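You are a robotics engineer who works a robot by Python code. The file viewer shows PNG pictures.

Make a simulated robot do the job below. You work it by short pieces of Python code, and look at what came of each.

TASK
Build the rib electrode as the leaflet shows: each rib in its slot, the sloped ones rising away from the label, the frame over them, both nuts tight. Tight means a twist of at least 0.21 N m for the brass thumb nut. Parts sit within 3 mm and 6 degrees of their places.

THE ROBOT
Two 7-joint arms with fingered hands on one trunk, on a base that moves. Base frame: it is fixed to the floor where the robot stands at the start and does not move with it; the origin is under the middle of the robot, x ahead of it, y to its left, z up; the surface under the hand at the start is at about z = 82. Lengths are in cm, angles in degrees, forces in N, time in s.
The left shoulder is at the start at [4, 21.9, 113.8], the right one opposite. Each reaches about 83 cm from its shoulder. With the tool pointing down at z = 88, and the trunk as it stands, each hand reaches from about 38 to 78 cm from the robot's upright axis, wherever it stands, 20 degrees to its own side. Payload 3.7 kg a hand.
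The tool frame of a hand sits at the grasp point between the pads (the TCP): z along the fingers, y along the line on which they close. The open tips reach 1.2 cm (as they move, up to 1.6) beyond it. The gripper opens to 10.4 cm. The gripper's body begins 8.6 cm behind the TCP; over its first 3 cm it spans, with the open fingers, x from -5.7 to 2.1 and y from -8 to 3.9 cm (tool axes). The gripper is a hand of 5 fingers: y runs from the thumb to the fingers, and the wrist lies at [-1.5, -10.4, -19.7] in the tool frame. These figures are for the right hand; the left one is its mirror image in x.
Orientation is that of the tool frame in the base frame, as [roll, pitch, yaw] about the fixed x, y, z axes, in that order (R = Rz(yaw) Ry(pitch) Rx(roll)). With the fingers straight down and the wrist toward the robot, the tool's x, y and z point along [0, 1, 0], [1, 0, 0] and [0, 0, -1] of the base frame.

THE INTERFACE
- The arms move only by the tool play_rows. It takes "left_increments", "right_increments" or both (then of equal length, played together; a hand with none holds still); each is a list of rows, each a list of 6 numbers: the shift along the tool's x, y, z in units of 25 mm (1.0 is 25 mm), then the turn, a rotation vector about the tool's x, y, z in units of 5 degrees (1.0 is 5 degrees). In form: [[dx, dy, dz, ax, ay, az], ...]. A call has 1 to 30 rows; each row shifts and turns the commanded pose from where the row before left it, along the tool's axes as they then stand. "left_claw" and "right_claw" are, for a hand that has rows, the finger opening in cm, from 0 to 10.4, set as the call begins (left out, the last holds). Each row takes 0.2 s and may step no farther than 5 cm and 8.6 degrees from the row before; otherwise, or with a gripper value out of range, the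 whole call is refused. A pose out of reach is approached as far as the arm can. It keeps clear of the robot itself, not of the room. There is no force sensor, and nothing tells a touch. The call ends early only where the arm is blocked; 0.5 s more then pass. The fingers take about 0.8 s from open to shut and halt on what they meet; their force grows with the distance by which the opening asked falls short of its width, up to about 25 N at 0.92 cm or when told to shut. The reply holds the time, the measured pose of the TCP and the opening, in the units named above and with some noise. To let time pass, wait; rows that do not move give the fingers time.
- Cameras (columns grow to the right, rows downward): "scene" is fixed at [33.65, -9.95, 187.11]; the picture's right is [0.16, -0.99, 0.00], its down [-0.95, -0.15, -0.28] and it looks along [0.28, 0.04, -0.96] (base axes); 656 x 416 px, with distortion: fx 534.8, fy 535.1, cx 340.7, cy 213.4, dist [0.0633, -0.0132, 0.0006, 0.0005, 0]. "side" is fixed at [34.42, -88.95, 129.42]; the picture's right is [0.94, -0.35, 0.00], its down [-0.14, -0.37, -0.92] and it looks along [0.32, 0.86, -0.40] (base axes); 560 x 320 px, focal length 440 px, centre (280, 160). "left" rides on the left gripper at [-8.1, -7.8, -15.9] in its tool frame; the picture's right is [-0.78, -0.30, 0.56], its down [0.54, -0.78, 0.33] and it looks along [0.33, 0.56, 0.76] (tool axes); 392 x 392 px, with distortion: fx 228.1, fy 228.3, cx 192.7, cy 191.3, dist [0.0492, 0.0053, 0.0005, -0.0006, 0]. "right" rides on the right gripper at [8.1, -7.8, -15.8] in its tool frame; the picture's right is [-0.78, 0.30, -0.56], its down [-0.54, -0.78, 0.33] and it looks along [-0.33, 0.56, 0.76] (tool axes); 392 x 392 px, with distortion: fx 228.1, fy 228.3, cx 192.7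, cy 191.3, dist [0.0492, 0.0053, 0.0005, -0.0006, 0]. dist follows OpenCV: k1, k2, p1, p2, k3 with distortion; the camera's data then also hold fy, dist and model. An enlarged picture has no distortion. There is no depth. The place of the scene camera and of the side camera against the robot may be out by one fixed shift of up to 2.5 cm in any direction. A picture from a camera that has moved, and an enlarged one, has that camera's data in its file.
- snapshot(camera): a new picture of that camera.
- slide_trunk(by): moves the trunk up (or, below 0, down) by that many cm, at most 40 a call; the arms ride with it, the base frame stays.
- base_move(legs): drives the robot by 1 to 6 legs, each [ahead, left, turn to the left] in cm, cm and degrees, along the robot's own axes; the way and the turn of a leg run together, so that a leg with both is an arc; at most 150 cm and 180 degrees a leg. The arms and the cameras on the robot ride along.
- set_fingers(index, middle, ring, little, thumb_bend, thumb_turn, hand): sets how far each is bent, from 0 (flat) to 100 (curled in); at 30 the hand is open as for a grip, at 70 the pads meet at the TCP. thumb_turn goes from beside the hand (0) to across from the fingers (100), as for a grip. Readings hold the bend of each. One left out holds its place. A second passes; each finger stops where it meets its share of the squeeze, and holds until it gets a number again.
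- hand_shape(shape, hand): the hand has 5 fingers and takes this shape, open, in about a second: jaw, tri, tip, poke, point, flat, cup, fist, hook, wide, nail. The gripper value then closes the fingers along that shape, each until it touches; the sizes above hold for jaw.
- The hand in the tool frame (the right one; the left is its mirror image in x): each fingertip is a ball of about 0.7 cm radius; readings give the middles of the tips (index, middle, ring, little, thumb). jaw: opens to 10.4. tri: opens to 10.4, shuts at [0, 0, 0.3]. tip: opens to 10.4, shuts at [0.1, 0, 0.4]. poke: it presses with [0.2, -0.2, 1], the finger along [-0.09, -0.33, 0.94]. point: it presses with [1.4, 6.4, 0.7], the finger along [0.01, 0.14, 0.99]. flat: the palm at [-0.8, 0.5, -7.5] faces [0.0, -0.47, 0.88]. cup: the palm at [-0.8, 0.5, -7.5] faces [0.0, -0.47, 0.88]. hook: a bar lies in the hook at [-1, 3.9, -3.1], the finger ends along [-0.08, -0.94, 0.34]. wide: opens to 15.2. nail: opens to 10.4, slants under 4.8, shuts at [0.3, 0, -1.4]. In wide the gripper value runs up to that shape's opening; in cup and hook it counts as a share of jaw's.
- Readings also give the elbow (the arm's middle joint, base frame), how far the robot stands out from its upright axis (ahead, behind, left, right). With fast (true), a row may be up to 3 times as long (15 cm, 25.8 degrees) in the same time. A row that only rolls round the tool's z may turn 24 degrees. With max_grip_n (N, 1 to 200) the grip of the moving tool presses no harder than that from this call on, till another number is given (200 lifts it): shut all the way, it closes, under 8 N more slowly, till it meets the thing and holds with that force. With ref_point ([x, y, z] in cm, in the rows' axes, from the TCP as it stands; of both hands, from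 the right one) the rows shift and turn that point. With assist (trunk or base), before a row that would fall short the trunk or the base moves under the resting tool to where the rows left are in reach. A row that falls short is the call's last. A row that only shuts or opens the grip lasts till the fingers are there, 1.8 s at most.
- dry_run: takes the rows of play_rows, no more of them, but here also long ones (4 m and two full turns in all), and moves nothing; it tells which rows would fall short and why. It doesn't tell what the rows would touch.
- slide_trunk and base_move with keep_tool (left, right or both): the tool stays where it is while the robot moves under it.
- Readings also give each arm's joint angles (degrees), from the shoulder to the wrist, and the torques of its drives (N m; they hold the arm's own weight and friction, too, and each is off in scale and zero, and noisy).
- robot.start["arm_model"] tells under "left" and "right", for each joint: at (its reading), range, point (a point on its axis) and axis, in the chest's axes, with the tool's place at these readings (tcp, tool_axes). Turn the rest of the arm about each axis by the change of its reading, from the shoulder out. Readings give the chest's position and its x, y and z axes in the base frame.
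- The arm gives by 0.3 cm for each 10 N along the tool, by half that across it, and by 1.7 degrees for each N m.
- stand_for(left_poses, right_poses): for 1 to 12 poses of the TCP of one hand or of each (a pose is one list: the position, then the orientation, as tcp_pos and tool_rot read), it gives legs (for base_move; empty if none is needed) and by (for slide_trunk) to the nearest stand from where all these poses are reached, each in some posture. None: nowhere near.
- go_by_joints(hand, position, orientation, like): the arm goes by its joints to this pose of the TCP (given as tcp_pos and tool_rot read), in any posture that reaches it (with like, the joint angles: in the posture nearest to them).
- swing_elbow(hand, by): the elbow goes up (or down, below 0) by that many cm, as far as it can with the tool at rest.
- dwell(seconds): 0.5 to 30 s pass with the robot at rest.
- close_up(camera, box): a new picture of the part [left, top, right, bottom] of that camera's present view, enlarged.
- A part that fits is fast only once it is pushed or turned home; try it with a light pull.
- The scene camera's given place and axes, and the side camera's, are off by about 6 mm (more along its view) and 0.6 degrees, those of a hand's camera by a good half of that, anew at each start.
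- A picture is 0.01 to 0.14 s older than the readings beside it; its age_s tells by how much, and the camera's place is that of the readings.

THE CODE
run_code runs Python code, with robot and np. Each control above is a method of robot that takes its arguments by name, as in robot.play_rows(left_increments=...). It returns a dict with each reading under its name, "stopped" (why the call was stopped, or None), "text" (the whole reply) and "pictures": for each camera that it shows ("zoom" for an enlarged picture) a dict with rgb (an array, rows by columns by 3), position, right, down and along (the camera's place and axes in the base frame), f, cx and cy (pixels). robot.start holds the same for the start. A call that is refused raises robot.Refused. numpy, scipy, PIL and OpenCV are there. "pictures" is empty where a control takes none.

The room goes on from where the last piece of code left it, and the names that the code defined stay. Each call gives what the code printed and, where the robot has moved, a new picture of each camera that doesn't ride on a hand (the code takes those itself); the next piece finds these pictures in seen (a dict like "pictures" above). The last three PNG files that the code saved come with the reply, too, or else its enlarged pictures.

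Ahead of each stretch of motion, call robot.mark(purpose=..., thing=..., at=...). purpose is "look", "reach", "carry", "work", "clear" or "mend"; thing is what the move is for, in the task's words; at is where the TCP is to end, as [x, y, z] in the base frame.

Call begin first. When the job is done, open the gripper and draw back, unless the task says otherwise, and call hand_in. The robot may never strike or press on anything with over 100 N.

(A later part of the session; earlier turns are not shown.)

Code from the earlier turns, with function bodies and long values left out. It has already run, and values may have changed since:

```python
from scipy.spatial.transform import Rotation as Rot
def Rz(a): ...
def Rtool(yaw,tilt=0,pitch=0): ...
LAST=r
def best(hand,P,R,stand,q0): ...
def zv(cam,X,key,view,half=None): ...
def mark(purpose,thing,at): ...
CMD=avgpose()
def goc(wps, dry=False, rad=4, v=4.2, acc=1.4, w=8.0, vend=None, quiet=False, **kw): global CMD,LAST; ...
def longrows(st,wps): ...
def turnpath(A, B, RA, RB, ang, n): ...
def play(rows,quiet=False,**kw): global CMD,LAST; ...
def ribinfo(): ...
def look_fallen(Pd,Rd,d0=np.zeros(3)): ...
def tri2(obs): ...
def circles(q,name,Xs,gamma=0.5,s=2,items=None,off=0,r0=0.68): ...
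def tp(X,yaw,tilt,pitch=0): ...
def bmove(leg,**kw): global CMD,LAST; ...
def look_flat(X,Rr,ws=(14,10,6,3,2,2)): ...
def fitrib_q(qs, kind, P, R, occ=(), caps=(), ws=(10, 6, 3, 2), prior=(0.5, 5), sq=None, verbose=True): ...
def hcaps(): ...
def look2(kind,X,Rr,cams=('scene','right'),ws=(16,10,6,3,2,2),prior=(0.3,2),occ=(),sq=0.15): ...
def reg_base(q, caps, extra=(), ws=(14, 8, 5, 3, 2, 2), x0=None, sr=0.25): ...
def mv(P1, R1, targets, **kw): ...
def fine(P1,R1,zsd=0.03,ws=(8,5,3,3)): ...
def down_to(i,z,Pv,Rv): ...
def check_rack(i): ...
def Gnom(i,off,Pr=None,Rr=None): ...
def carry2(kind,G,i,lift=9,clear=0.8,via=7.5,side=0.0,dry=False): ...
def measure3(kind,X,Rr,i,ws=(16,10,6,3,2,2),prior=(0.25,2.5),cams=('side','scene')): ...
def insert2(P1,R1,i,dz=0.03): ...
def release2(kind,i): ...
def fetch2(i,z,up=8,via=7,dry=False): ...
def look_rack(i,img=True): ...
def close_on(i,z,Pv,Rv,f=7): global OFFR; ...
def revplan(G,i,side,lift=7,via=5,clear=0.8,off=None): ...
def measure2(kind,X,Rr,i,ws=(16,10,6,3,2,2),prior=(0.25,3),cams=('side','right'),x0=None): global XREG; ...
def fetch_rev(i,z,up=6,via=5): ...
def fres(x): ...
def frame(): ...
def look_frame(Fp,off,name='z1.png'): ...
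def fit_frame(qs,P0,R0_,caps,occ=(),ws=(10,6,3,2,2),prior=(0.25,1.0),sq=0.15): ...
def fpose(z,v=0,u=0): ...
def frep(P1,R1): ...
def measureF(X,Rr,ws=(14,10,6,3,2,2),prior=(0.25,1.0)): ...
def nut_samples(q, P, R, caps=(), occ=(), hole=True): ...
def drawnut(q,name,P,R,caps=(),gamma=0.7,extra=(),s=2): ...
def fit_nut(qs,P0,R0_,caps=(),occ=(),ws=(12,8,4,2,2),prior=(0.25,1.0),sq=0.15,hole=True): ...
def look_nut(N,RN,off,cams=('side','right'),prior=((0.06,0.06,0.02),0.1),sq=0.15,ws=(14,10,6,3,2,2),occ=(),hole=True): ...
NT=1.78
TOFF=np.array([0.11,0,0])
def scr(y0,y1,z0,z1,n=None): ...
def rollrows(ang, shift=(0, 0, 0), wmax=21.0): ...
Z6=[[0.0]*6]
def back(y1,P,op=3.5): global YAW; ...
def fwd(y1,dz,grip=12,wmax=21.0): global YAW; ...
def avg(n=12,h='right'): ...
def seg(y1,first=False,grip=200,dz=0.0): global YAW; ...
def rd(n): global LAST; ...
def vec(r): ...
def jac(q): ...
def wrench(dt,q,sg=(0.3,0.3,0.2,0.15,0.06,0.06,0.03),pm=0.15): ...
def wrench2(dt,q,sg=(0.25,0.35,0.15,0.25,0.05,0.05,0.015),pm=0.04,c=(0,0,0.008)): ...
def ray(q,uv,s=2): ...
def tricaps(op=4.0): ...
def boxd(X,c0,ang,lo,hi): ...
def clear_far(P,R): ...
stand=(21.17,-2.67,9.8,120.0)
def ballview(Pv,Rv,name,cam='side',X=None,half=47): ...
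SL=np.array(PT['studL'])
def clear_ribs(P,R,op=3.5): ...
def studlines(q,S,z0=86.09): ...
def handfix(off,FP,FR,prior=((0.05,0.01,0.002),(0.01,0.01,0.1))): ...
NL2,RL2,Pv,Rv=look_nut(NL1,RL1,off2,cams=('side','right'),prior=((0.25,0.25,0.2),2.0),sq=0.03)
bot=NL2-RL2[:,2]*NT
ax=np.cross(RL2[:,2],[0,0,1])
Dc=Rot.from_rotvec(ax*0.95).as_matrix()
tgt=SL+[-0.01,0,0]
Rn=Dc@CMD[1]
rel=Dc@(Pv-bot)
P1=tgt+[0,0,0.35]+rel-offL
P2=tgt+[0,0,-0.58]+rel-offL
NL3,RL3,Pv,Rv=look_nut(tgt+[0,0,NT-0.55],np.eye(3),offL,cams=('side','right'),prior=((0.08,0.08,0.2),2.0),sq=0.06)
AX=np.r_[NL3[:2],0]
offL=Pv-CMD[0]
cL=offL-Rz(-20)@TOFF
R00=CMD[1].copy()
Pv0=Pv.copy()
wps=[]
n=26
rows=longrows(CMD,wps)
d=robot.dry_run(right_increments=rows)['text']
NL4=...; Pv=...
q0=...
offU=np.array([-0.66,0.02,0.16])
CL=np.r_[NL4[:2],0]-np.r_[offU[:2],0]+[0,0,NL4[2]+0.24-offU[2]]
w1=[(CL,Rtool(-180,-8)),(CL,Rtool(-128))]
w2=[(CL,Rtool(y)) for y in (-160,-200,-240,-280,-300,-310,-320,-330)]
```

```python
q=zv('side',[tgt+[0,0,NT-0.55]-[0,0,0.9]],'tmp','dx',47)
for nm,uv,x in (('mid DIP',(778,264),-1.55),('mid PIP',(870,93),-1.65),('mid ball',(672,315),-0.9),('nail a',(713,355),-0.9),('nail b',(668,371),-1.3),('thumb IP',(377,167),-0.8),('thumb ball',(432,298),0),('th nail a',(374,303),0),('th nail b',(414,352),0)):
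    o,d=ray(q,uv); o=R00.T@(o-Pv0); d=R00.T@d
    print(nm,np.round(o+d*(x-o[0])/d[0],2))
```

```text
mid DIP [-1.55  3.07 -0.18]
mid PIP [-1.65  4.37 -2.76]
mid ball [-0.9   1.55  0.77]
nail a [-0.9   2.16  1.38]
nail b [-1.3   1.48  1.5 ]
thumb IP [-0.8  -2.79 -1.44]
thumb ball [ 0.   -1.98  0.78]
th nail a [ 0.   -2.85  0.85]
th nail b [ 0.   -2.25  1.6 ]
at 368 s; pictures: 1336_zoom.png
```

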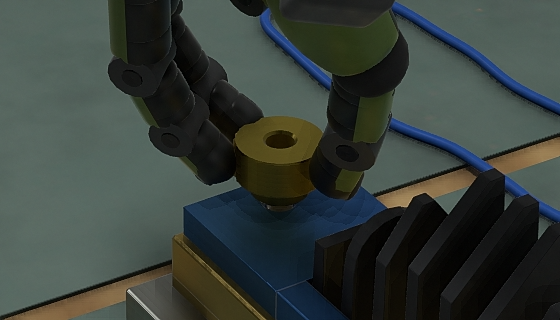

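```python
mark('work','brass thumb nut',CL)
wps=turnpath(CMD[0],CL,CMD[1],Rtool(-125),105,14)
r=play(Z6+longrows(CMD,wps),right_claw=3.5); YAW=-125
NL5,RL5,Pv,Rv=look_nut(NL4,np.eye(3),offU,cams=('side','right'),prior=((0.01,0.01,0.03),0.3),sq=0.15)
print(NL5, Pv-CMD[0], 'nut-TCP',NL5-Pv)
```

```text
t 371.8 stopped None | pos [58.98, -25.13, 88.5] rot [179.6, -0.2, -34.9] w 3.47 tri [57.0, 56.0, 95.0, 96.0, 57.0, 100.0]
 tips [0.95, 2.4, 0.43] [0.01, -2.51, 0.38] mid [-0.83, 2.53, 0.43] q [92.3, 46.8, -116.7, 111.7, -85.5, 101.4, 19.6] elbow [55.28, -41.21, 120.31]
 tau [12.01, -0.5, 4.58, 0.02, 0.13, 0.52, -0.02] base [21.17, -2.67, 9.8] chest [21.39, -2.31, 120.26]
nut n [14, 78] med 0.34 d [-0.001  0.    -0.006  0.021 -0.04   0.08   0.014 -0.088] sd [0.009 0.01  0.026 0.285 0.277]
vis-cmd [-0.74   0.006  0.248] nut top in tool [ 0.056 -0.059  0.334] axis in tool [ 0.     0.006 -1.   ] balls [array([0.92, 2.49, 0.52]), array([-0.86,  2.62,  0.52]), array([-0.02, -2.42,  0.47])]
[ 58.749 -25.138  88.255] [-0.74   0.006  0.248] nut-TCP [ 0.079  0.015 -0.334]
at 372 s; pictures: scene, side, z1.png, z2.png
```

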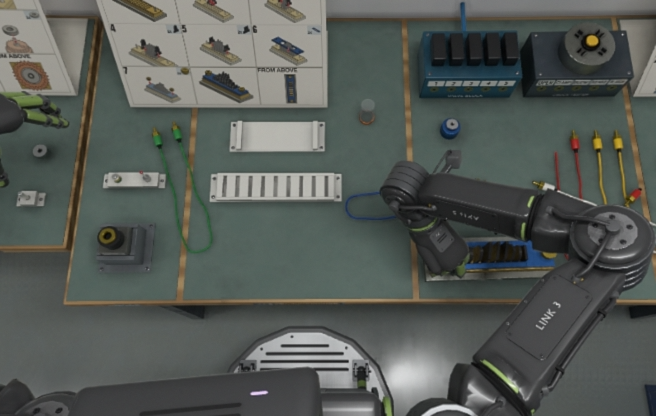

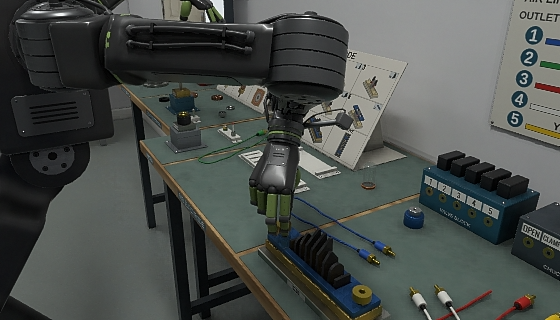

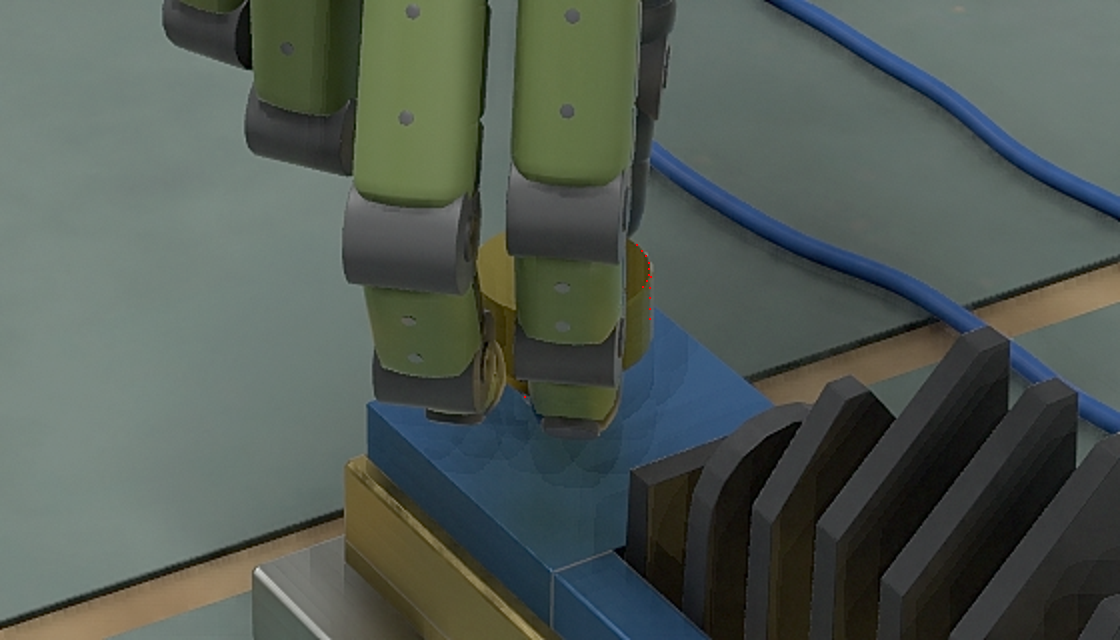

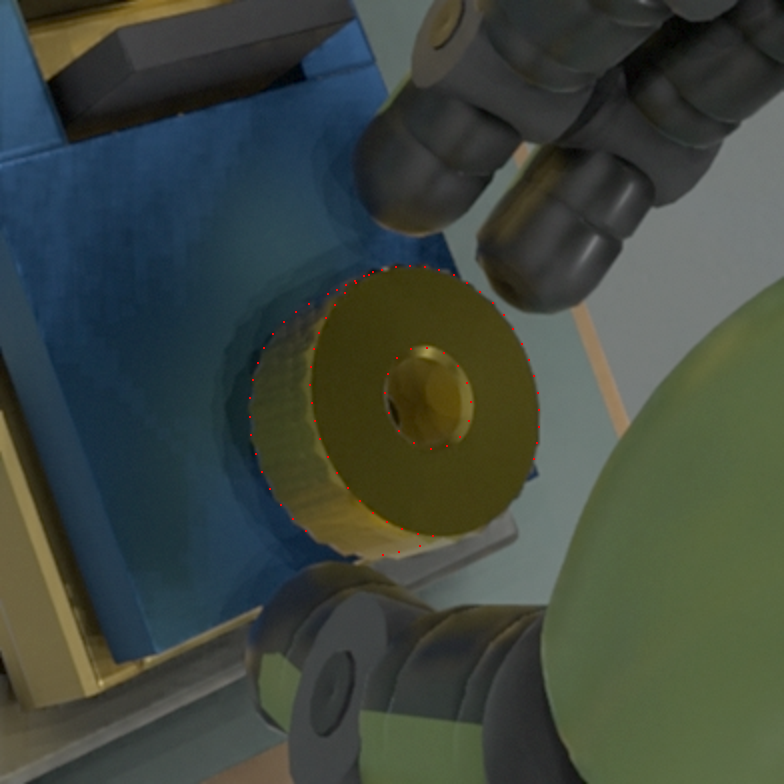

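```python
d=robot.dry_run(right_increments=rollrows(163))['text']; print(d[:100])
if d.startswith('every row'):
    r=fwd(-288,-0.1)
    NL6,RL6,Pv,Rv=look_nut(NL4-[0,0,0.057],np.eye(3),np.array([-0.65,0.05,0.22]),cams=('side','right'),prior=((0.01,0.01,0.1),0.3),sq=0.15)
    print(NL6,'nut-TCP',NL6-Pv)
```

```text
every row is in reach
right fingertips at the last pose, as now bent (base frame): [[58.9, -22.7, 88
t 374.9 stopped None | pos [59.14, -25.18, 88.27] rot [-179.6, -0.3, 161.7] w 2.06 tri [62.0, 63.0, 100.0, 100.0, 62.0, 100.0]
 tips [0.89, 1.73, 0.39] [-0.12, -1.91, 0.39] mid [-1.01, 1.59, 0.4] q [85.2, 87.3, -110.8, 121.9, -79.9, 37.2, 140.0] elbow [37.52, -54.35, 119.38]
 tau [6.18, 0.87, 5.41, 0.92, 0.19, -0.37, -0.06] base [21.17, -2.67, 9.8] chest [21.34, -2.42, 120.23]
nut n [26, 67] med 0.34 d [-0.003  0.001  0.012  0.018 -0.002 -0.072 -0.016 -0.002] sd [0.009 0.01  0.028 0.293 0.282]
vis-cmd [-0.578  0.066  0.222] nut top in tool [ 0.066 -0.067  0.248] axis in tool [ 0.005 -0.009 -1.   ] balls [array([0.85, 1.83, 0.56]), array([-1.05,  1.69,  0.57]), array([-0.16, -1.81,  0.56])]
[ 58.747 -25.138  88.215] nut-TCP [-0.085 -0.045 -0.247]
at 375 s; pictures: scene, side, z1.png, z2.png
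```

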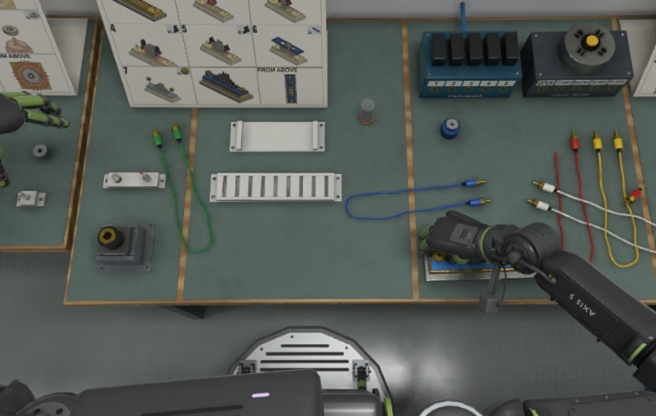

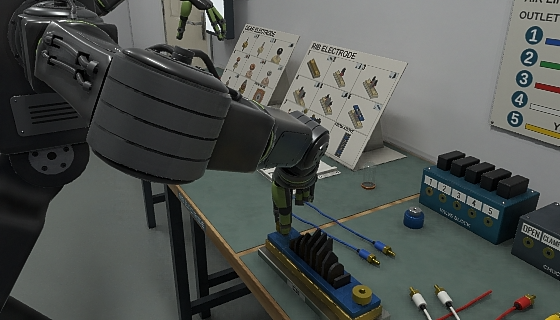

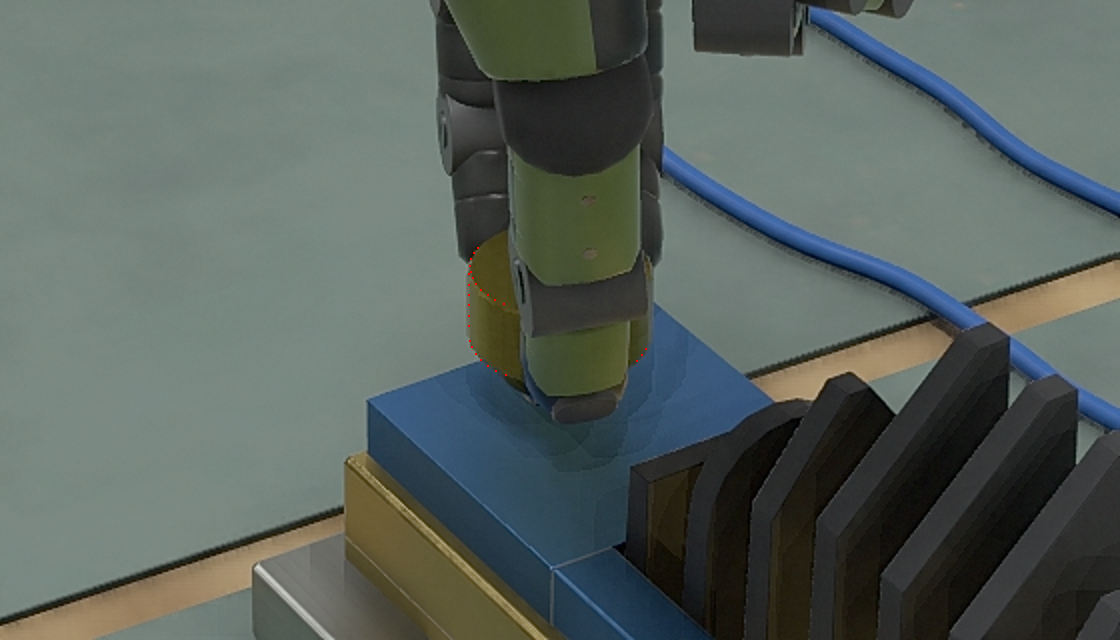

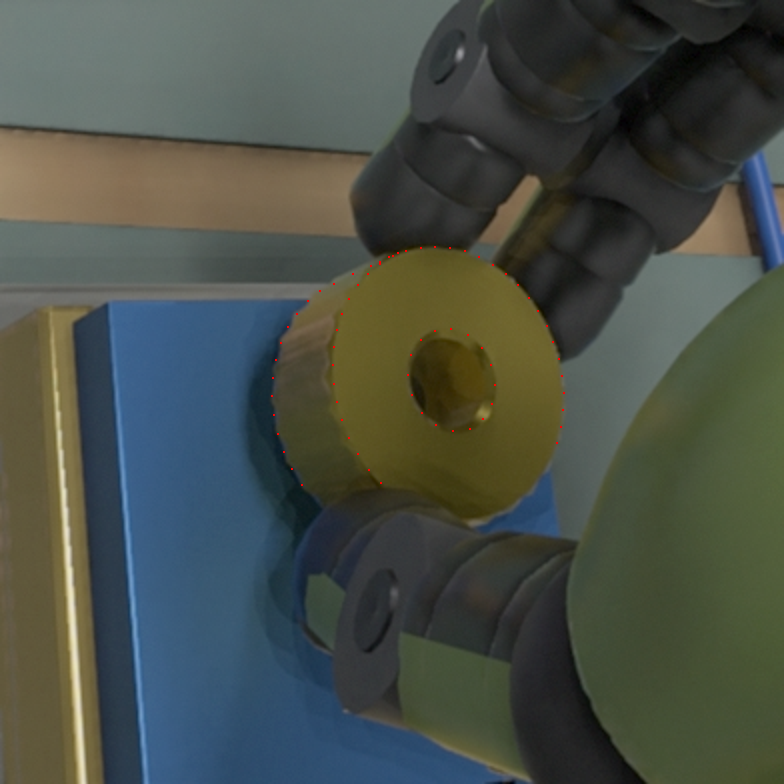

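```python
zc=88.205
for k in range(6):
    P=np.r_[CL[:2],zc+0.04]
    mark('work','brass thumb nut',P)
    r=back(-125,P)
    if r['stopped']: break
    r=fwd(-288,-0.07)
    if r['stopped']: break
    zc-=0.0566
    Nn,RNn,Pv,Rv=look_nut(np.r_[NL4[:2],zc],np.eye(3),np.array([-0.6,0.06,0.22]),cams=('side','right'),prior=((0.01,0.01,0.1),0.3),sq=0.15)
    print('>>',Nn,zc)
    if abs(Nn[2]-zc)>0.06: break
```

```text
t 378.2 stopped None | pos [58.95, -25.09, 88.35] rot [179.7, -0.2, -35.0] w 3.63 tri [57.0, 56.0, 95.0, 96.0, 56.0, 100.0]
 tips [0.92, 2.46, 0.4] [0.0, -2.57, 0.33] mid [-0.93, 2.54, 0.43] q [91.8, 46.6, -116.6, 111.5, -85.9, 101.2, 19.8] elbow [55.35, -41.11, 120.13]
 tau [11.39, -1.23, 4.83, -0.33, 0.31, 0.72, -0.02] base [21.17, -2.67, 9.8] chest [21.41, -2.53, 120.49]
t 381.3 stopped None | pos [59.01, -25.33, 88.23] rot [-179.7, -0.1, 161.8] w 2.29 tri [63.0, 63.0, 100.0, 100.0, 61.0, 100.0]
 tips [0.92, 1.68, 0.34] [-0.07, -1.81, 0.22] mid [-0.87, 1.68, 0.41] q [85.7, 87.4, -111.9, 122.1, -80.4, 36.6, 140.1] elbow [37.63, -54.24, 119.44]
 tau [5.22, 0.43, 4.75, 1.4, 0.27, -0.36, -0.04] base [21.17, -2.67, 9.8] chest [21.43, -2.65, 120.47]
nut n [32, 62] med 0.36 d [-0.001  0.001  0.016  0.016  0.012  0.033  0.013  0.015] sd [0.009 0.01  0.026 0.293 0.281]
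vis-cmd [-0.633  0.047  0.205] nut top in tool [ 0.019 -0.032  0.215] axis in tool [ 0.001 -0.009 -1.   ] balls [array([0.93, 1.74, 0.54]), array([-0.86,  1.74,  0.61]), array([-0.06, -1.75,  0.42])]
>> [ 58.748 -25.138  88.165] 88.1484
t 384.7 stopped None | pos [59.01, -25.17, 88.29] rot [179.5, -0.1, -34.9] w 3.64 tri [57.0, 57.0, 95.0, 96.0, 56.0, 100.0]
 tips [0.95, 2.37, 0.29] [-0.06, -2.49, 0.26] mid [-0.93, 2.38, 0.3] q [91.7, 46.6, -116.6, 111.4, -86.0, 101.3, 19.6] elbow [55.35, -41.01, 120.06]
 tau [12.0, -1.44, 4.94, 0.1, 0.3, 0.64, 0.01] base [21.17, -2.67, 9.8] chest [21.32, -2.54, 120.41]
t 387.8 stopped None | pos [58.93, -25.11, 88.08] rot [-179.7, -0.1, 162.0] w 2.04 tri [63.0, 63.0, 100.0, 100.0, 61.0, 100.0]
 tips [0.92, 1.61, 0.37] [-0.05, -1.87, 0.35] mid [-0.82, 1.56, 0.35] q [83.3, 87.3, -109.5, 122.1, -80.3, 36.5, 139.9] elbow [37.62, -53.99, 119.43]
 tau [6.46, 1.48, 6.06, 0.23, 0.1, -0.77, -0.12] base [21.17, -2.67, 9.8] chest [21.4, -2.47, 120.26]
nut n [28, 62] med 0.37 d [-0.001  0.     0.021  0.022 -0.     0.064 -0.064  0.025] sd [0.009 0.01  0.027 0.294 0.282]
vis-cmd [-0.664  0.124  0.195] nut top in tool [-0.035 -0.097  0.202] axis in tool [ 0.    -0.006 -1.   ] balls [array([0.98, 1.74, 0.59]), array([-0.76,  1.69,  0.57]), array([ 0.01, -1.74,  0.57])]
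>> [ 58.749 -25.138  88.113] 88.09179999999999
t 391.1 stopped None | pos [59.03, -25.2, 88.14] rot [179.5, 0.2, -35.0] w 3.62 tri [57.0, 56.0, 95.0, 96.0, 55.0, 100.0]
 tips [0.82, 2.43, 0.44] [0.06, -2.58, 0.25] mid [-0.8, 2.41, 0.36] q [91.4, 46.7, -116.6, 111.2, -86.0, 101.1, 19.5] elbow [55.26, -40.9, 119.96]
 tau [11.52, -1.32, 4.43, -0.27, 0.15, 0.51, -0.07] base [21.17, -2.67, 9.8] chest [21.37, -2.43, 120.44]
t 394.3 stopped None | pos [59.02, -25.15, 88.17] rot [-179.6, -0.2, 161.5] w 2.0 tri [63.0, 63.0, 100.0, 100.0, 61.0, 100.0]
 tips [0.92, 1.6, 0.4] [0.04, -1.86, 0.28] mid [-0.83, 1.6, 0.34] q [83.5, 87.1, -110.1, 121.8, -80.7, 36.3, 140.3] elbow [37.78, -54.22, 119.59]
 tau [6.66, 1.34, 5.69, -0.13, -0.2, -0.45, -0.07] base [21.17, -2.67, 9.8] chest [21.29, -2.47, 120.53]
nut n [29, 59] med 0.34 d [-0.001  0.     0.024  0.017 -0.002  0.021 -0.036  0.031] sd [0.009 0.01  0.028 0.293 0.281]
vis-cmd [-0.621  0.096  0.189] nut top in tool [ 0.014 -0.083  0.193] axis in tool [ 0.004 -0.009 -1.   ] balls [array([0.94, 1.71, 0.63]), array([-0.81,  1.71,  0.57]), array([ 0.06, -1.75,  0.51])]
>> [ 58.749 -25.138  88.059] 88.03519999999999
t 397.6 stopped None | pos [59.01, -25.15, 88.19] rot [179.6, -0.1, -34.6] w 3.41 tri [56.0, 56.0, 95.0, 96.0, 56.0, 100.0]
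 tips [0.95, 2.38, 0.37] [-0.02, -2.59, 0.33] mid [-0.75, 2.39, 0.38] q [91.1, 46.7, -116.0, 111.2, -86.4, 101.6, 19.3] elbow [55.21, -41.35, 120.07]
 tau [11.94, -1.34, 4.58, -0.21, 0.31, 0.66, 0.01] base [21.17, -2.67, 9.8] chest [21.46, -2.3, 120.48]
t 400.9 stopped None | pos [59.07, -25.11, 88.19] rot [-179.6, -0.1, 161.4] w 1.92 tri [63.0, 63.0, 100.0, 100.0, 61.0, 100.0]
 tips [0.97, 1.58, 0.36] [0.12, -1.8, 0.25] mid [-0.89, 1.52, 0.4] q [87.4, 87.5, -113.1, 122.4, -80.7, 36.9, 140.9] elbow [37.14, -53.88, 119.14]
 tau [5.89, 0.92, 5.57, -0.06, -0.14, -0.57, -0.09] base [21.17, -2.67, 9.8] chest [21.34, -2.48, 120.0]
nut n [30, 57] med 0.34 d [-0.001  0.     0.025  0.022  0.006  0.009 -0.049  0.01 ] sd [0.009 0.01  0.027 0.294 0.281]
vis-cmd [-0.609  0.109  0.21 ] nut top in tool [ 0.021 -0.099  0.212] axis in tool [ 0.002 -0.008 -1.   ] balls [array([0.98, 1.71, 0.57]), array([-0.88,  1.65,  0.61]), array([ 0.13, -1.67,  0.46])]
>> [ 58.749 -25.138  88.004] 87.97859999999999
t 404.2 stopped None | pos [59.06, -25.11, 88.15] rot [179.2, -0.3, -34.7] w 3.5 tri [56.0, 56.0, 95.0, 96.0, 56.0, 100.0]
 tips [0.93, 2.58, 0.41] [0.07, -2.5, 0.37] mid [-0.81, 2.51, 0.35] q [90.6, 46.2, -116.6, 110.8, -86.7, 101.1, 19.7] elbow [55.93, -40.9, 120.14]
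 tau [11.3, -1.27, 4.83, -0.11, 0.31, 0.67, 0.01] base [21.17, -2.67, 9.8] chest [21.43, -2.54, 120.67]
t 407.4 stopped None | pos [59.04, -25.11, 88.15] rot [-179.8, -0.1, 161.7] w 1.84 tri [63.0, 62.0, 100.0, 100.0, 62.0, 100.0]
 tips [0.83, 1.6, 0.41] [-0.01, -1.96, 0.35] mid [-0.87, 1.73, 0.39] q [83.1, 87.0, -110.7, 121.6, -80.5, 35.3, 139.4] elbow [37.46, -53.87, 119.87]
 tau [5.68, 1.66, 5.18, 0.56, 0.06, -0.41, -0.02] base [21.17, -2.67, 9.8] chest [21.32, -2.56, 120.99]
nut n [27, 62] med 0.39 d [-0.001  0.     0.019  0.015  0.013  0.031 -0.049  0.014] sd [0.009 0.01  0.028 0.292 0.283]
vis-cmd [-0.631  0.109  0.206] nut top in tool [ 0.    -0.093  0.214] axis in tool [-0.    -0.003 -1.   ] balls [array([0.86, 1.72, 0.62]), array([-0.84,  1.85,  0.6 ]), array([ 0.02, -1.84,  0.56])]
>> [ 58.749 -25.138  87.941] 87.92199999999998
t 410.8 stopped None | pos [58.99, -25.15, 87.98] rot [179.5, -0.2, -35.1] w 3.53 tri [56.0, 57.0, 95.0, 96.0, 56.0, 100.0]
 tips [0.85, 2.54, 0.4] [0.08, -2.62, 0.23] mid [-0.92, 2.46, 0.42] q [89.2, 46.8, -115.1, 110.8, -87.4, 101.6, 19.9] elbow [55.47, -40.89, 119.85]
 tau [11.13, -1.37, 4.82, 0.07, 0.22, 0.62, -0.08] base [21.17, -2.67, 9.8] chest [21.36, -2.52, 120.93]
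t 413.9 stopped None | pos [59.01, -25.2, 87.87] rot [-179.5, 0.0, 162.1] w 1.88 tri [62.0, 63.0, 100.0, 100.0, 62.0, 100.0]
 tips [0.93, 1.55, 0.33] [-0.26, -1.8, 0.29] mid [-0.91, 1.71, 0.32] q [84.4, 86.7, -111.9, 121.5, -80.7, 35.5, 139.6] elbow [37.84, -53.85, 119.87]
 tau [6.46, 0.54, 6.08, 0.63, 0.1, -1.19, -0.11] base [21.17, -2.67, 9.8] chest [21.33, -2.58, 120.77]
nut n [28, 59] med 0.4 d [-0.001  0.     0.031  0.016  0.019  0.066 -0.021  0.034] sd [0.009 0.01  0.028 0.293 0.282]
vis-cmd [-0.666  0.081  0.186] nut top in tool [-0.024 -0.054  0.182] axis in tool [-0.001 -0.009 -1.   ] balls [array([0.98, 1.63, 0.57]), array([-0.86,  1.79,  0.56]), array([-0.21, -1.72,  0.53])]
>> [ 58.749 -25.138  87.896] 87.86539999999998
at 414 s; pictures: scene, side, z1.png, z2.png
```

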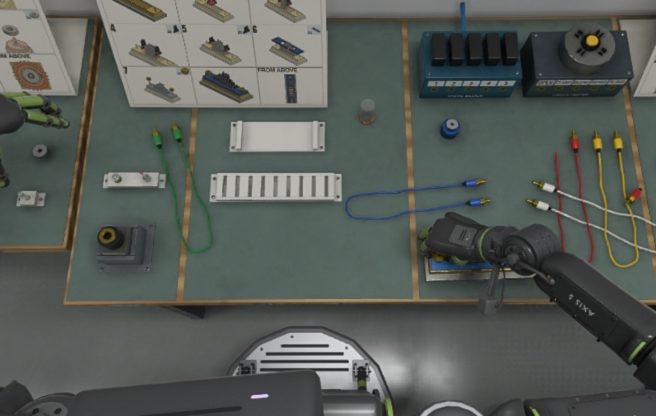

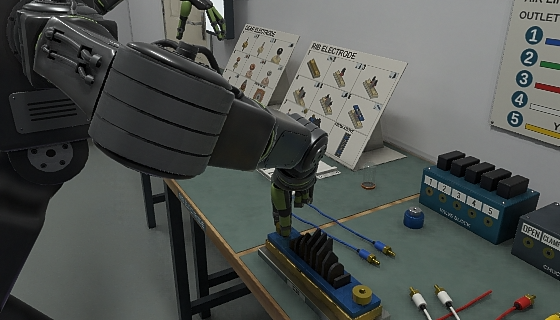

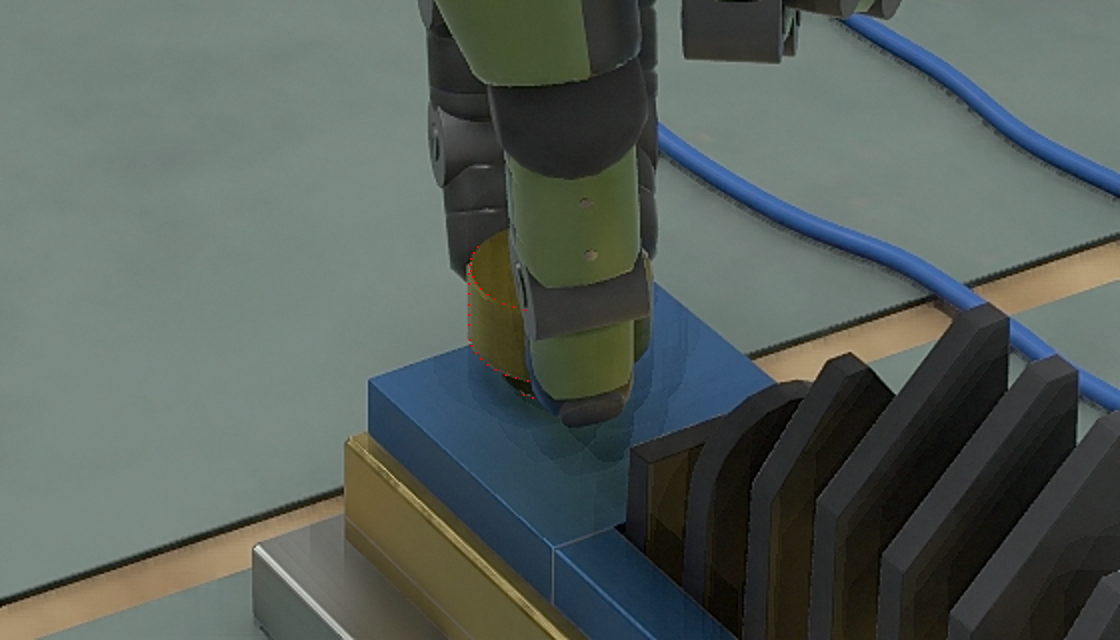

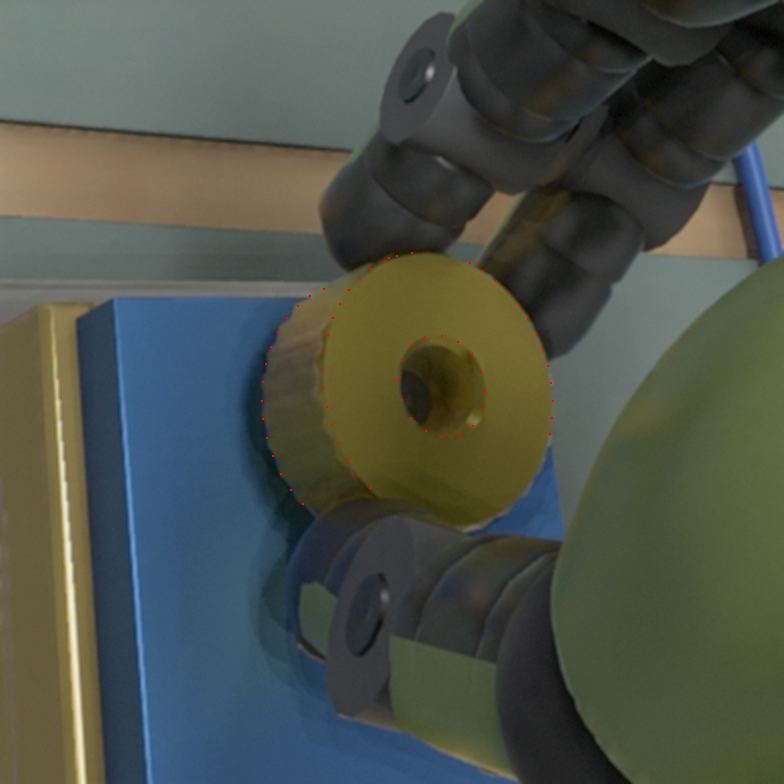

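```python
P=np.r_[CL[:2]+[0.07,0.0],87.87+0.02]
mark('work','brass thumb nut',P)
r=back(-125,P); B125=vec(r)
Nn0,RNn,Pv,Rv=look_nut(np.r_[NL4[:2],87.87],np.eye(3),np.array([-0.74,0.0,0.24]),cams=('side','right'),prior=((0.01,0.01,0.03),0.3),sq=0.15)
r=seg(-163,True,grip=22)
Nn,RNn,Pv,Rv=look_nut(np.r_[NL4[:2],87.86],np.eye(3),np.array([-0.74,0.0,0.24]),cams=('side','right'),prior=((0.01,0.01,0.1),0.3),sq=0.2); print(Nn)
```

```text
t 417.2 stopped None | pos [59.0, -25.31, 87.95] rot [179.6, 0.0, -35.0] w 3.44 tri [56.0, 57.0, 95.0, 96.0, 57.0, 100.0]
 tips [0.83, 2.54, 0.4] [-0.04, -2.6, 0.28] mid [-0.81, 2.48, 0.3] q [89.7, 46.7, -115.5, 110.6, -87.2, 101.4, 19.3] elbow [55.07, -41.37, 120.02]
 tau [11.37, -1.12, 4.49, -0.05, 0.17, 0.57, -0.03] base [21.17, -2.67, 9.8] chest [21.49, -2.37, 120.94]
nut n [19, 79] med 0.4 d [-0.     0.     0.     0.011 -0.054 -0.022  0.076 -0.001] sd [0.009 0.01  0.026 0.286 0.277]
vis-cmd [-0.718 -0.076  0.241] nut top in tool [-0.066 -0.073  0.26 ] axis in tool [ 0.     0.007 -1.   ] balls [array([0.93, 2.64, 0.56]), array([-0.71,  2.58,  0.46]), array([ 0.06, -2.5 ,  0.44])]
yaw -163 t 419.4 tau [12.07, -0.91, 5.96, 0.91, 1.05, -0.07, -0.03] rot err [-0.882  0.147  0.197] pos err [-0.24  -0.091 -0.02 ] w 1.9 [0.88, 1.54, 0.34] [-0.91, 1.87, 0.33] [-0.24, -1.78, 0.16]
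nut n [53, 61] med 0.39 d [ 0.001 -0.     0.016 -0.015 -0.002 -0.077  0.138  0.085] sd [0.009 0.01  0.016 0.276 0.285]
vis-cmd [-0.663 -0.138  0.155] nut top in tool [-0.172  0.015  0.167] axis in tool [ 0.011  0.009 -1.   ] balls [array([1.08, 1.55, 0.59]), array([-0.71,  1.88,  0.58]), array([-0.04, -1.77,  0.41])]
[ 58.751 -25.139  87.876]
at 419 s; pictures: scene, side, z1.png, z2.png
```

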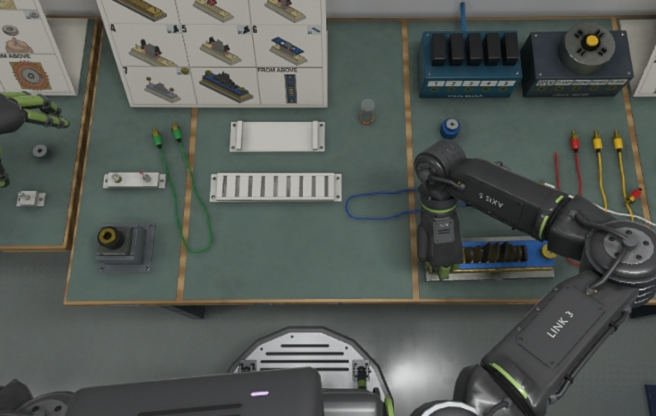

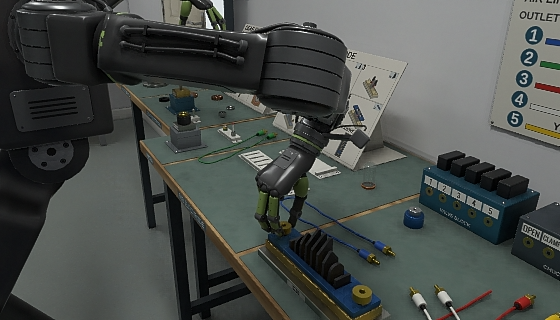

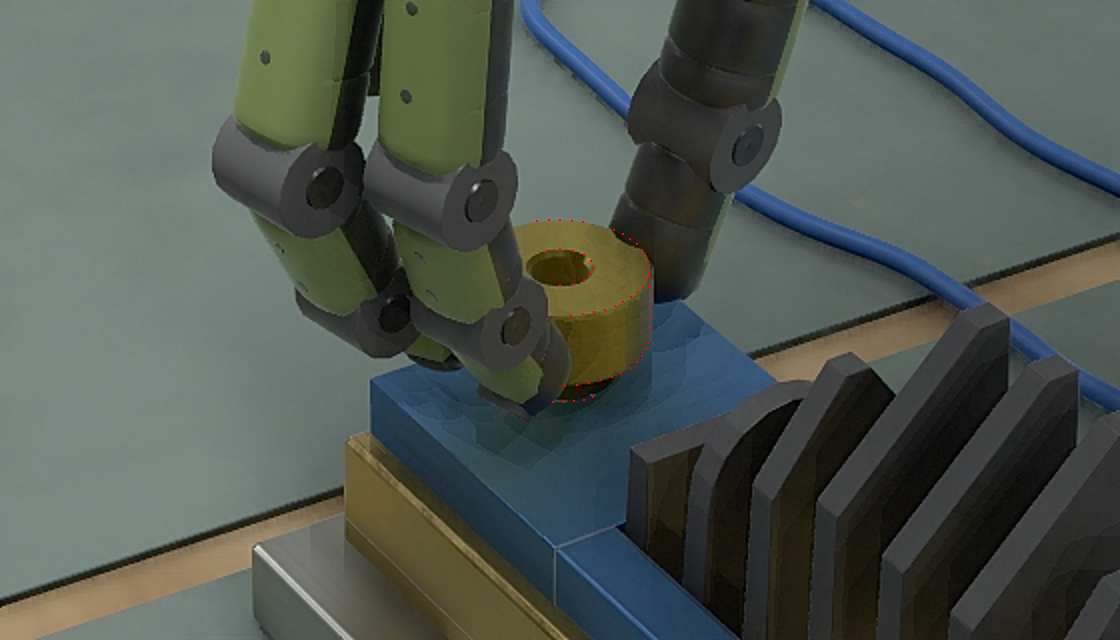

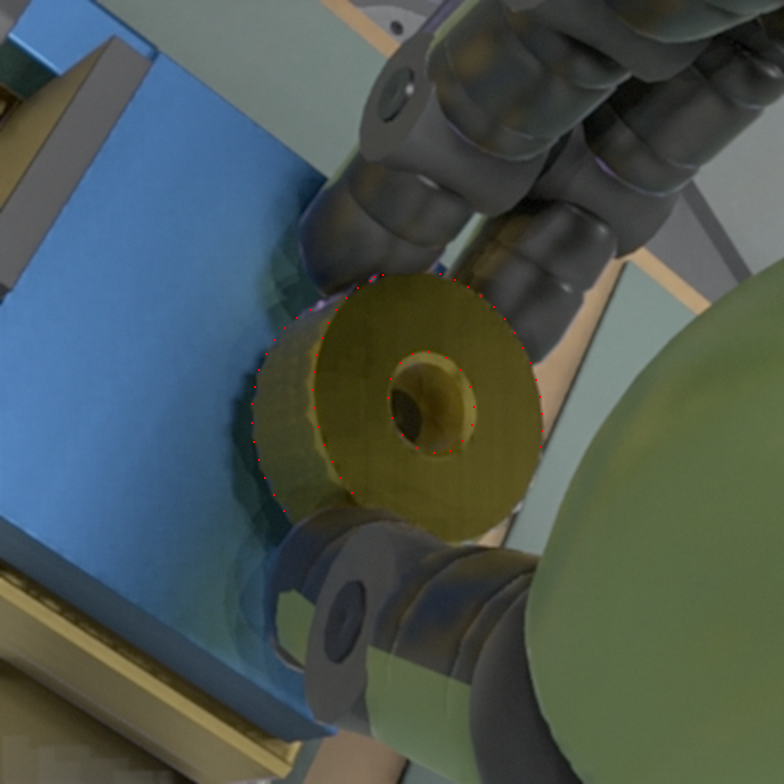

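```python
r=seg(-188,grip=22)
A=np.vstack([vec(LAST)])
Nn,RNn,Pv,Rv=look_nut(np.r_[NL4[:2],87.86],np.eye(3),np.array([-0.70,-0.1,0.2]),cams=('side','right'),prior=((0.01,0.01,0.1),0.3),sq=0.25); print(Nn)
```

```text
yaw -188 t 420.4 tau [11.68, -0.88, 6.19, 0.89, 1.11, -0.22, 0.02] rot err [-0.806  0.012  0.001] pos err [-0.32  -0.161 -0.01 ] w 1.9 [0.88, 1.54, 0.34] [-0.85, 1.62, 0.16] [-0.13, -1.81, 0.16]
nut n [69, 56] med 0.29 d [-0.     0.     0.01  -0.02   0.023  0.065  0.028  0.055] sd [0.009 0.01  0.014 0.269 0.286]
vis-cmd [-0.765 -0.128  0.145] nut top in tool [-0.153 -0.014  0.163] axis in tool [ 0.012  0.001 -1.   ] balls [array([1.06, 1.58, 0.6 ]), array([-0.67,  1.66,  0.42]), array([ 0.05, -1.77,  0.42])]
[ 58.75  -25.138  87.87 ]
at 420 s; pictures: scene, side, z1.png, z2.png
```

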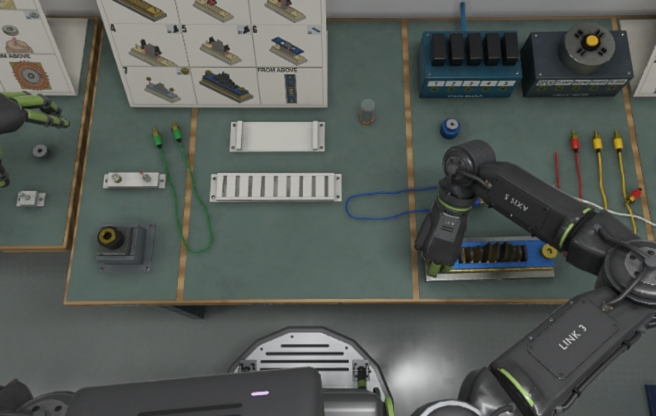

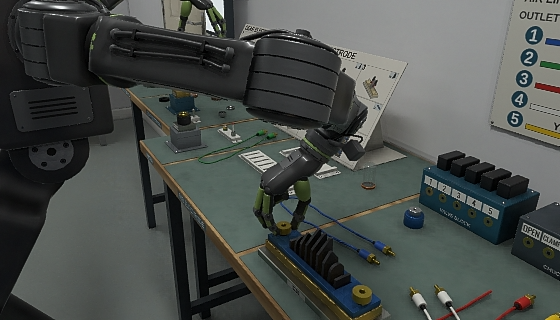

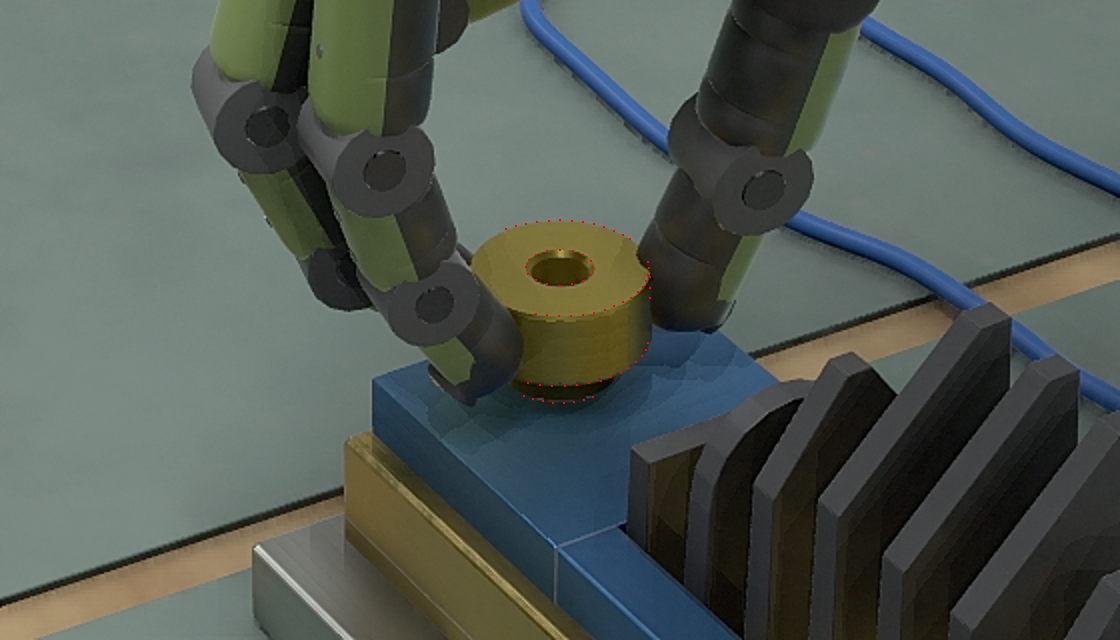

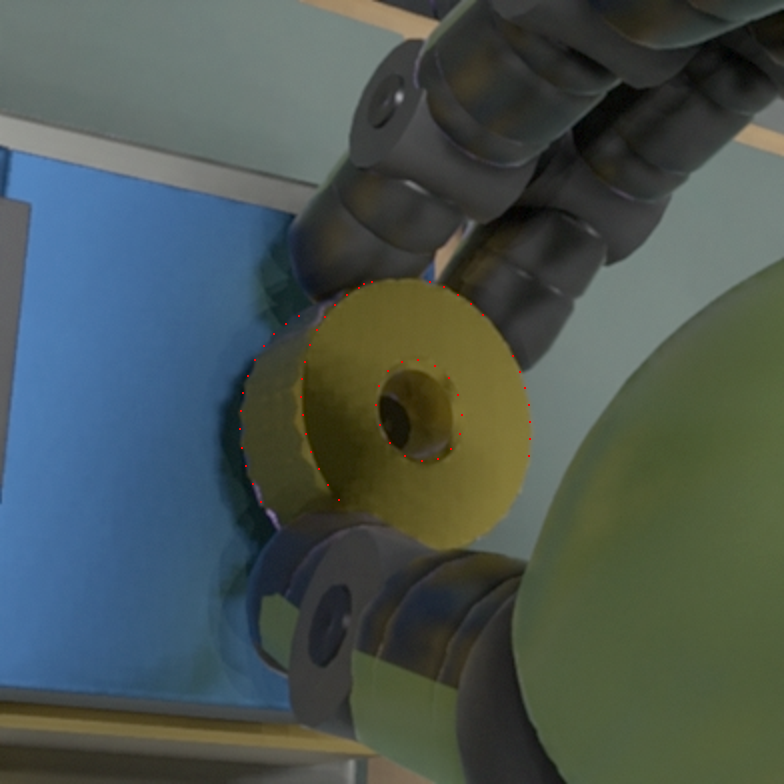

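```python
r=seg(-213,grip=22)
Nn,RNn,Pv,Rv=look_nut(np.r_[NL4[:2],87.86],np.eye(3),np.array([-0.75,-0.1,0.2]),cams=('side','right'),prior=((0.01,0.01,0.1),0.3),sq=0.25); print(Nn)
```

```text
yaw -213 t 421.3 tau [10.93, -0.29, 6.85, -0.15, 0.7, -0.57, 0.03] rot err [-0.365  0.356 -0.   ] pos err [-0.37  -0.171  0.   ] w 1.9 [0.89, 1.55, 0.37] [-0.88, 1.79, 0.22] [-0.05, -1.7, 0.33]
nut n [67, 52] med 0.32 d [0.    0.    0.006 0.007 0.015 0.057 0.009 0.05 ] sd [0.009 0.01  0.013 0.276 0.286]
vis-cmd [-0.807 -0.109  0.15 ] nut top in tool [-0.152  0.005  0.173] axis in tool [ 0.008 -0.    -1.   ] balls [array([1.07, 1.57, 0.62]), array([-0.7 ,  1.81,  0.47]), array([ 0.13, -1.68,  0.58])]
[ 58.75  -25.138  87.866]
at 421 s; pictures: scene, side, z1.png, z2.png
```

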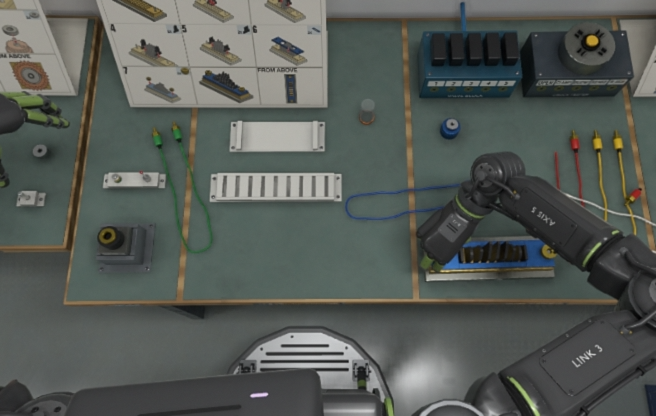

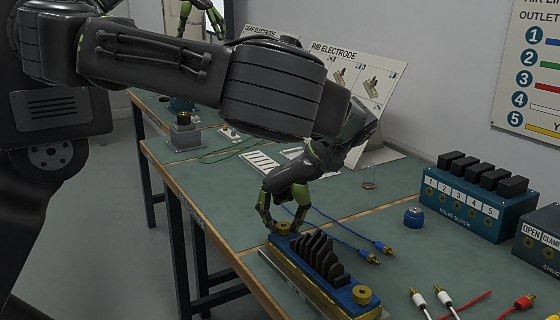

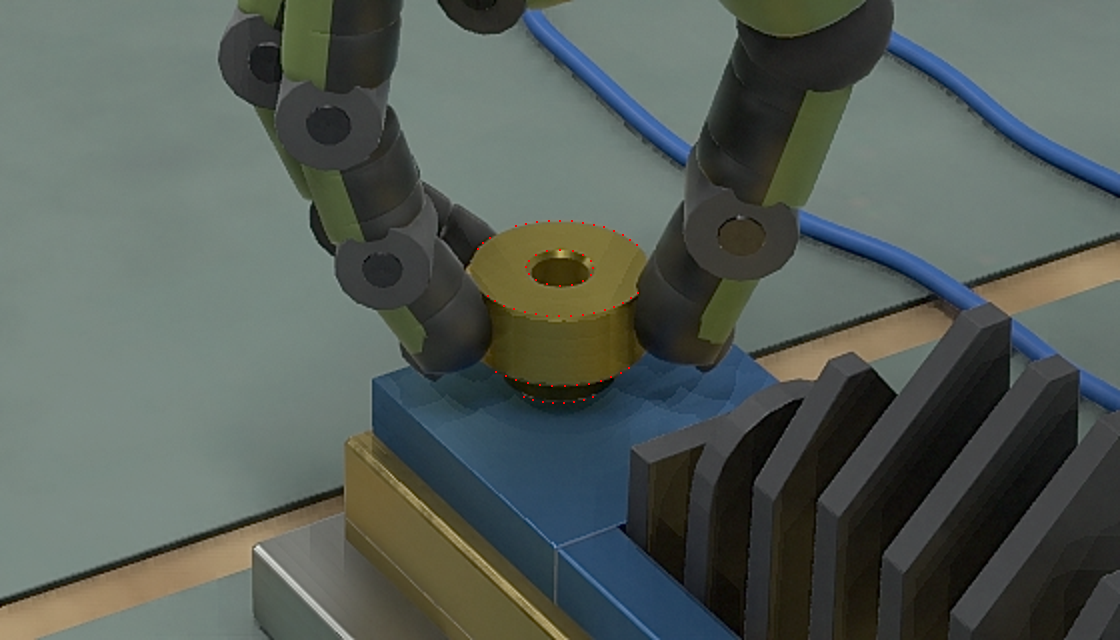

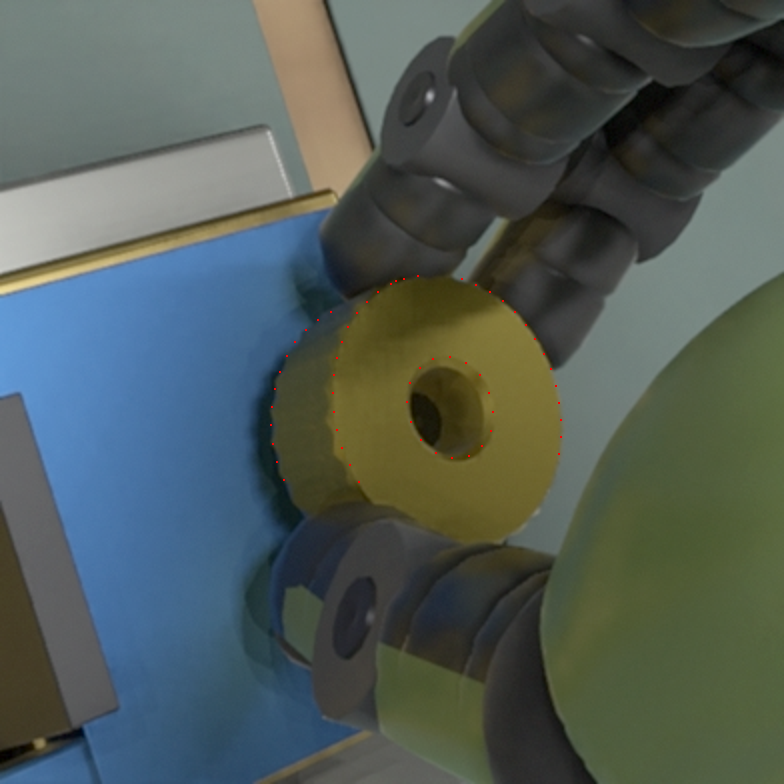

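```python
for y in (-246,-279):
    r=seg(y,grip=22)
    Nn,RNn,Pv,Rv=look_nut(np.r_[NL4[:2],87.85],np.eye(3),np.array([-0.75,-0.1,0.2]),cams=('side','right'),prior=((0.01,0.01,0.1),0.3),sq=0.25); print(Nn)
    g=Rv.T@(Nn-Pv)
    if g[0]<-0.26 or r['right_fingertips'][4][0]<-0.4 or r['right_fingertips'][0][1]<1.38: break
```

```text
yaw -246 t 422.4 tau [10.01, 0.22, 7.56, -0.5, 0.48, -1.4, 0.0] rot err [-0.164  0.365  0.3  ] pos err [-0.62  -0.171 -0.1  ] w 1.89 [0.79, 1.53, 0.32] [-0.88, 1.79, 0.22] [-0.05, -1.7, 0.33]
nut n [65, 54] med 0.24 d [ 0.    -0.     0.009  0.022  0.012  0.117 -0.034  0.019] sd [0.009 0.01  0.014 0.278 0.282]
vis-cmd [-0.867 -0.066  0.181] nut top in tool [-0.163  0.021  0.211] axis in tool [ 0.008 -0.001 -1.   ] balls [array([0.98, 1.54, 0.53]), array([-0.69,  1.8 ,  0.43]), array([ 0.14, -1.69,  0.54])]
[ 58.75  -25.139  87.859]
yaw -279 t 423.6 tau [8.93, 1.69, 8.15, -1.07, -0.07, -1.98, 0.01] rot err [-0.303  0.654  0.402] pos err [-0.69   0.029 -0.01 ] w 1.89 [0.83, 1.34, 0.44] [-0.78, 1.86, 0.32] [0.21, -1.7, 0.34]
nut n [30, 51] med 0.38 d [ 0.001 -0.     0.006  0.006  0.     0.273 -0.204  0.085] sd [0.009 0.01  0.029 0.294 0.284]
vis-cmd [-1.023  0.104  0.115] nut top in tool [-0.304 -0.039  0.147] axis in tool [ 0.009 -0.006 -1.   ] balls [array([1.16, 1.41, 0.71]), array([-0.45,  1.93,  0.59]), array([ 0.54, -1.63,  0.61])]
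[ 58.75  -25.139  87.856]
at 424 s; pictures: scene, side, z1.png, z2.png
```

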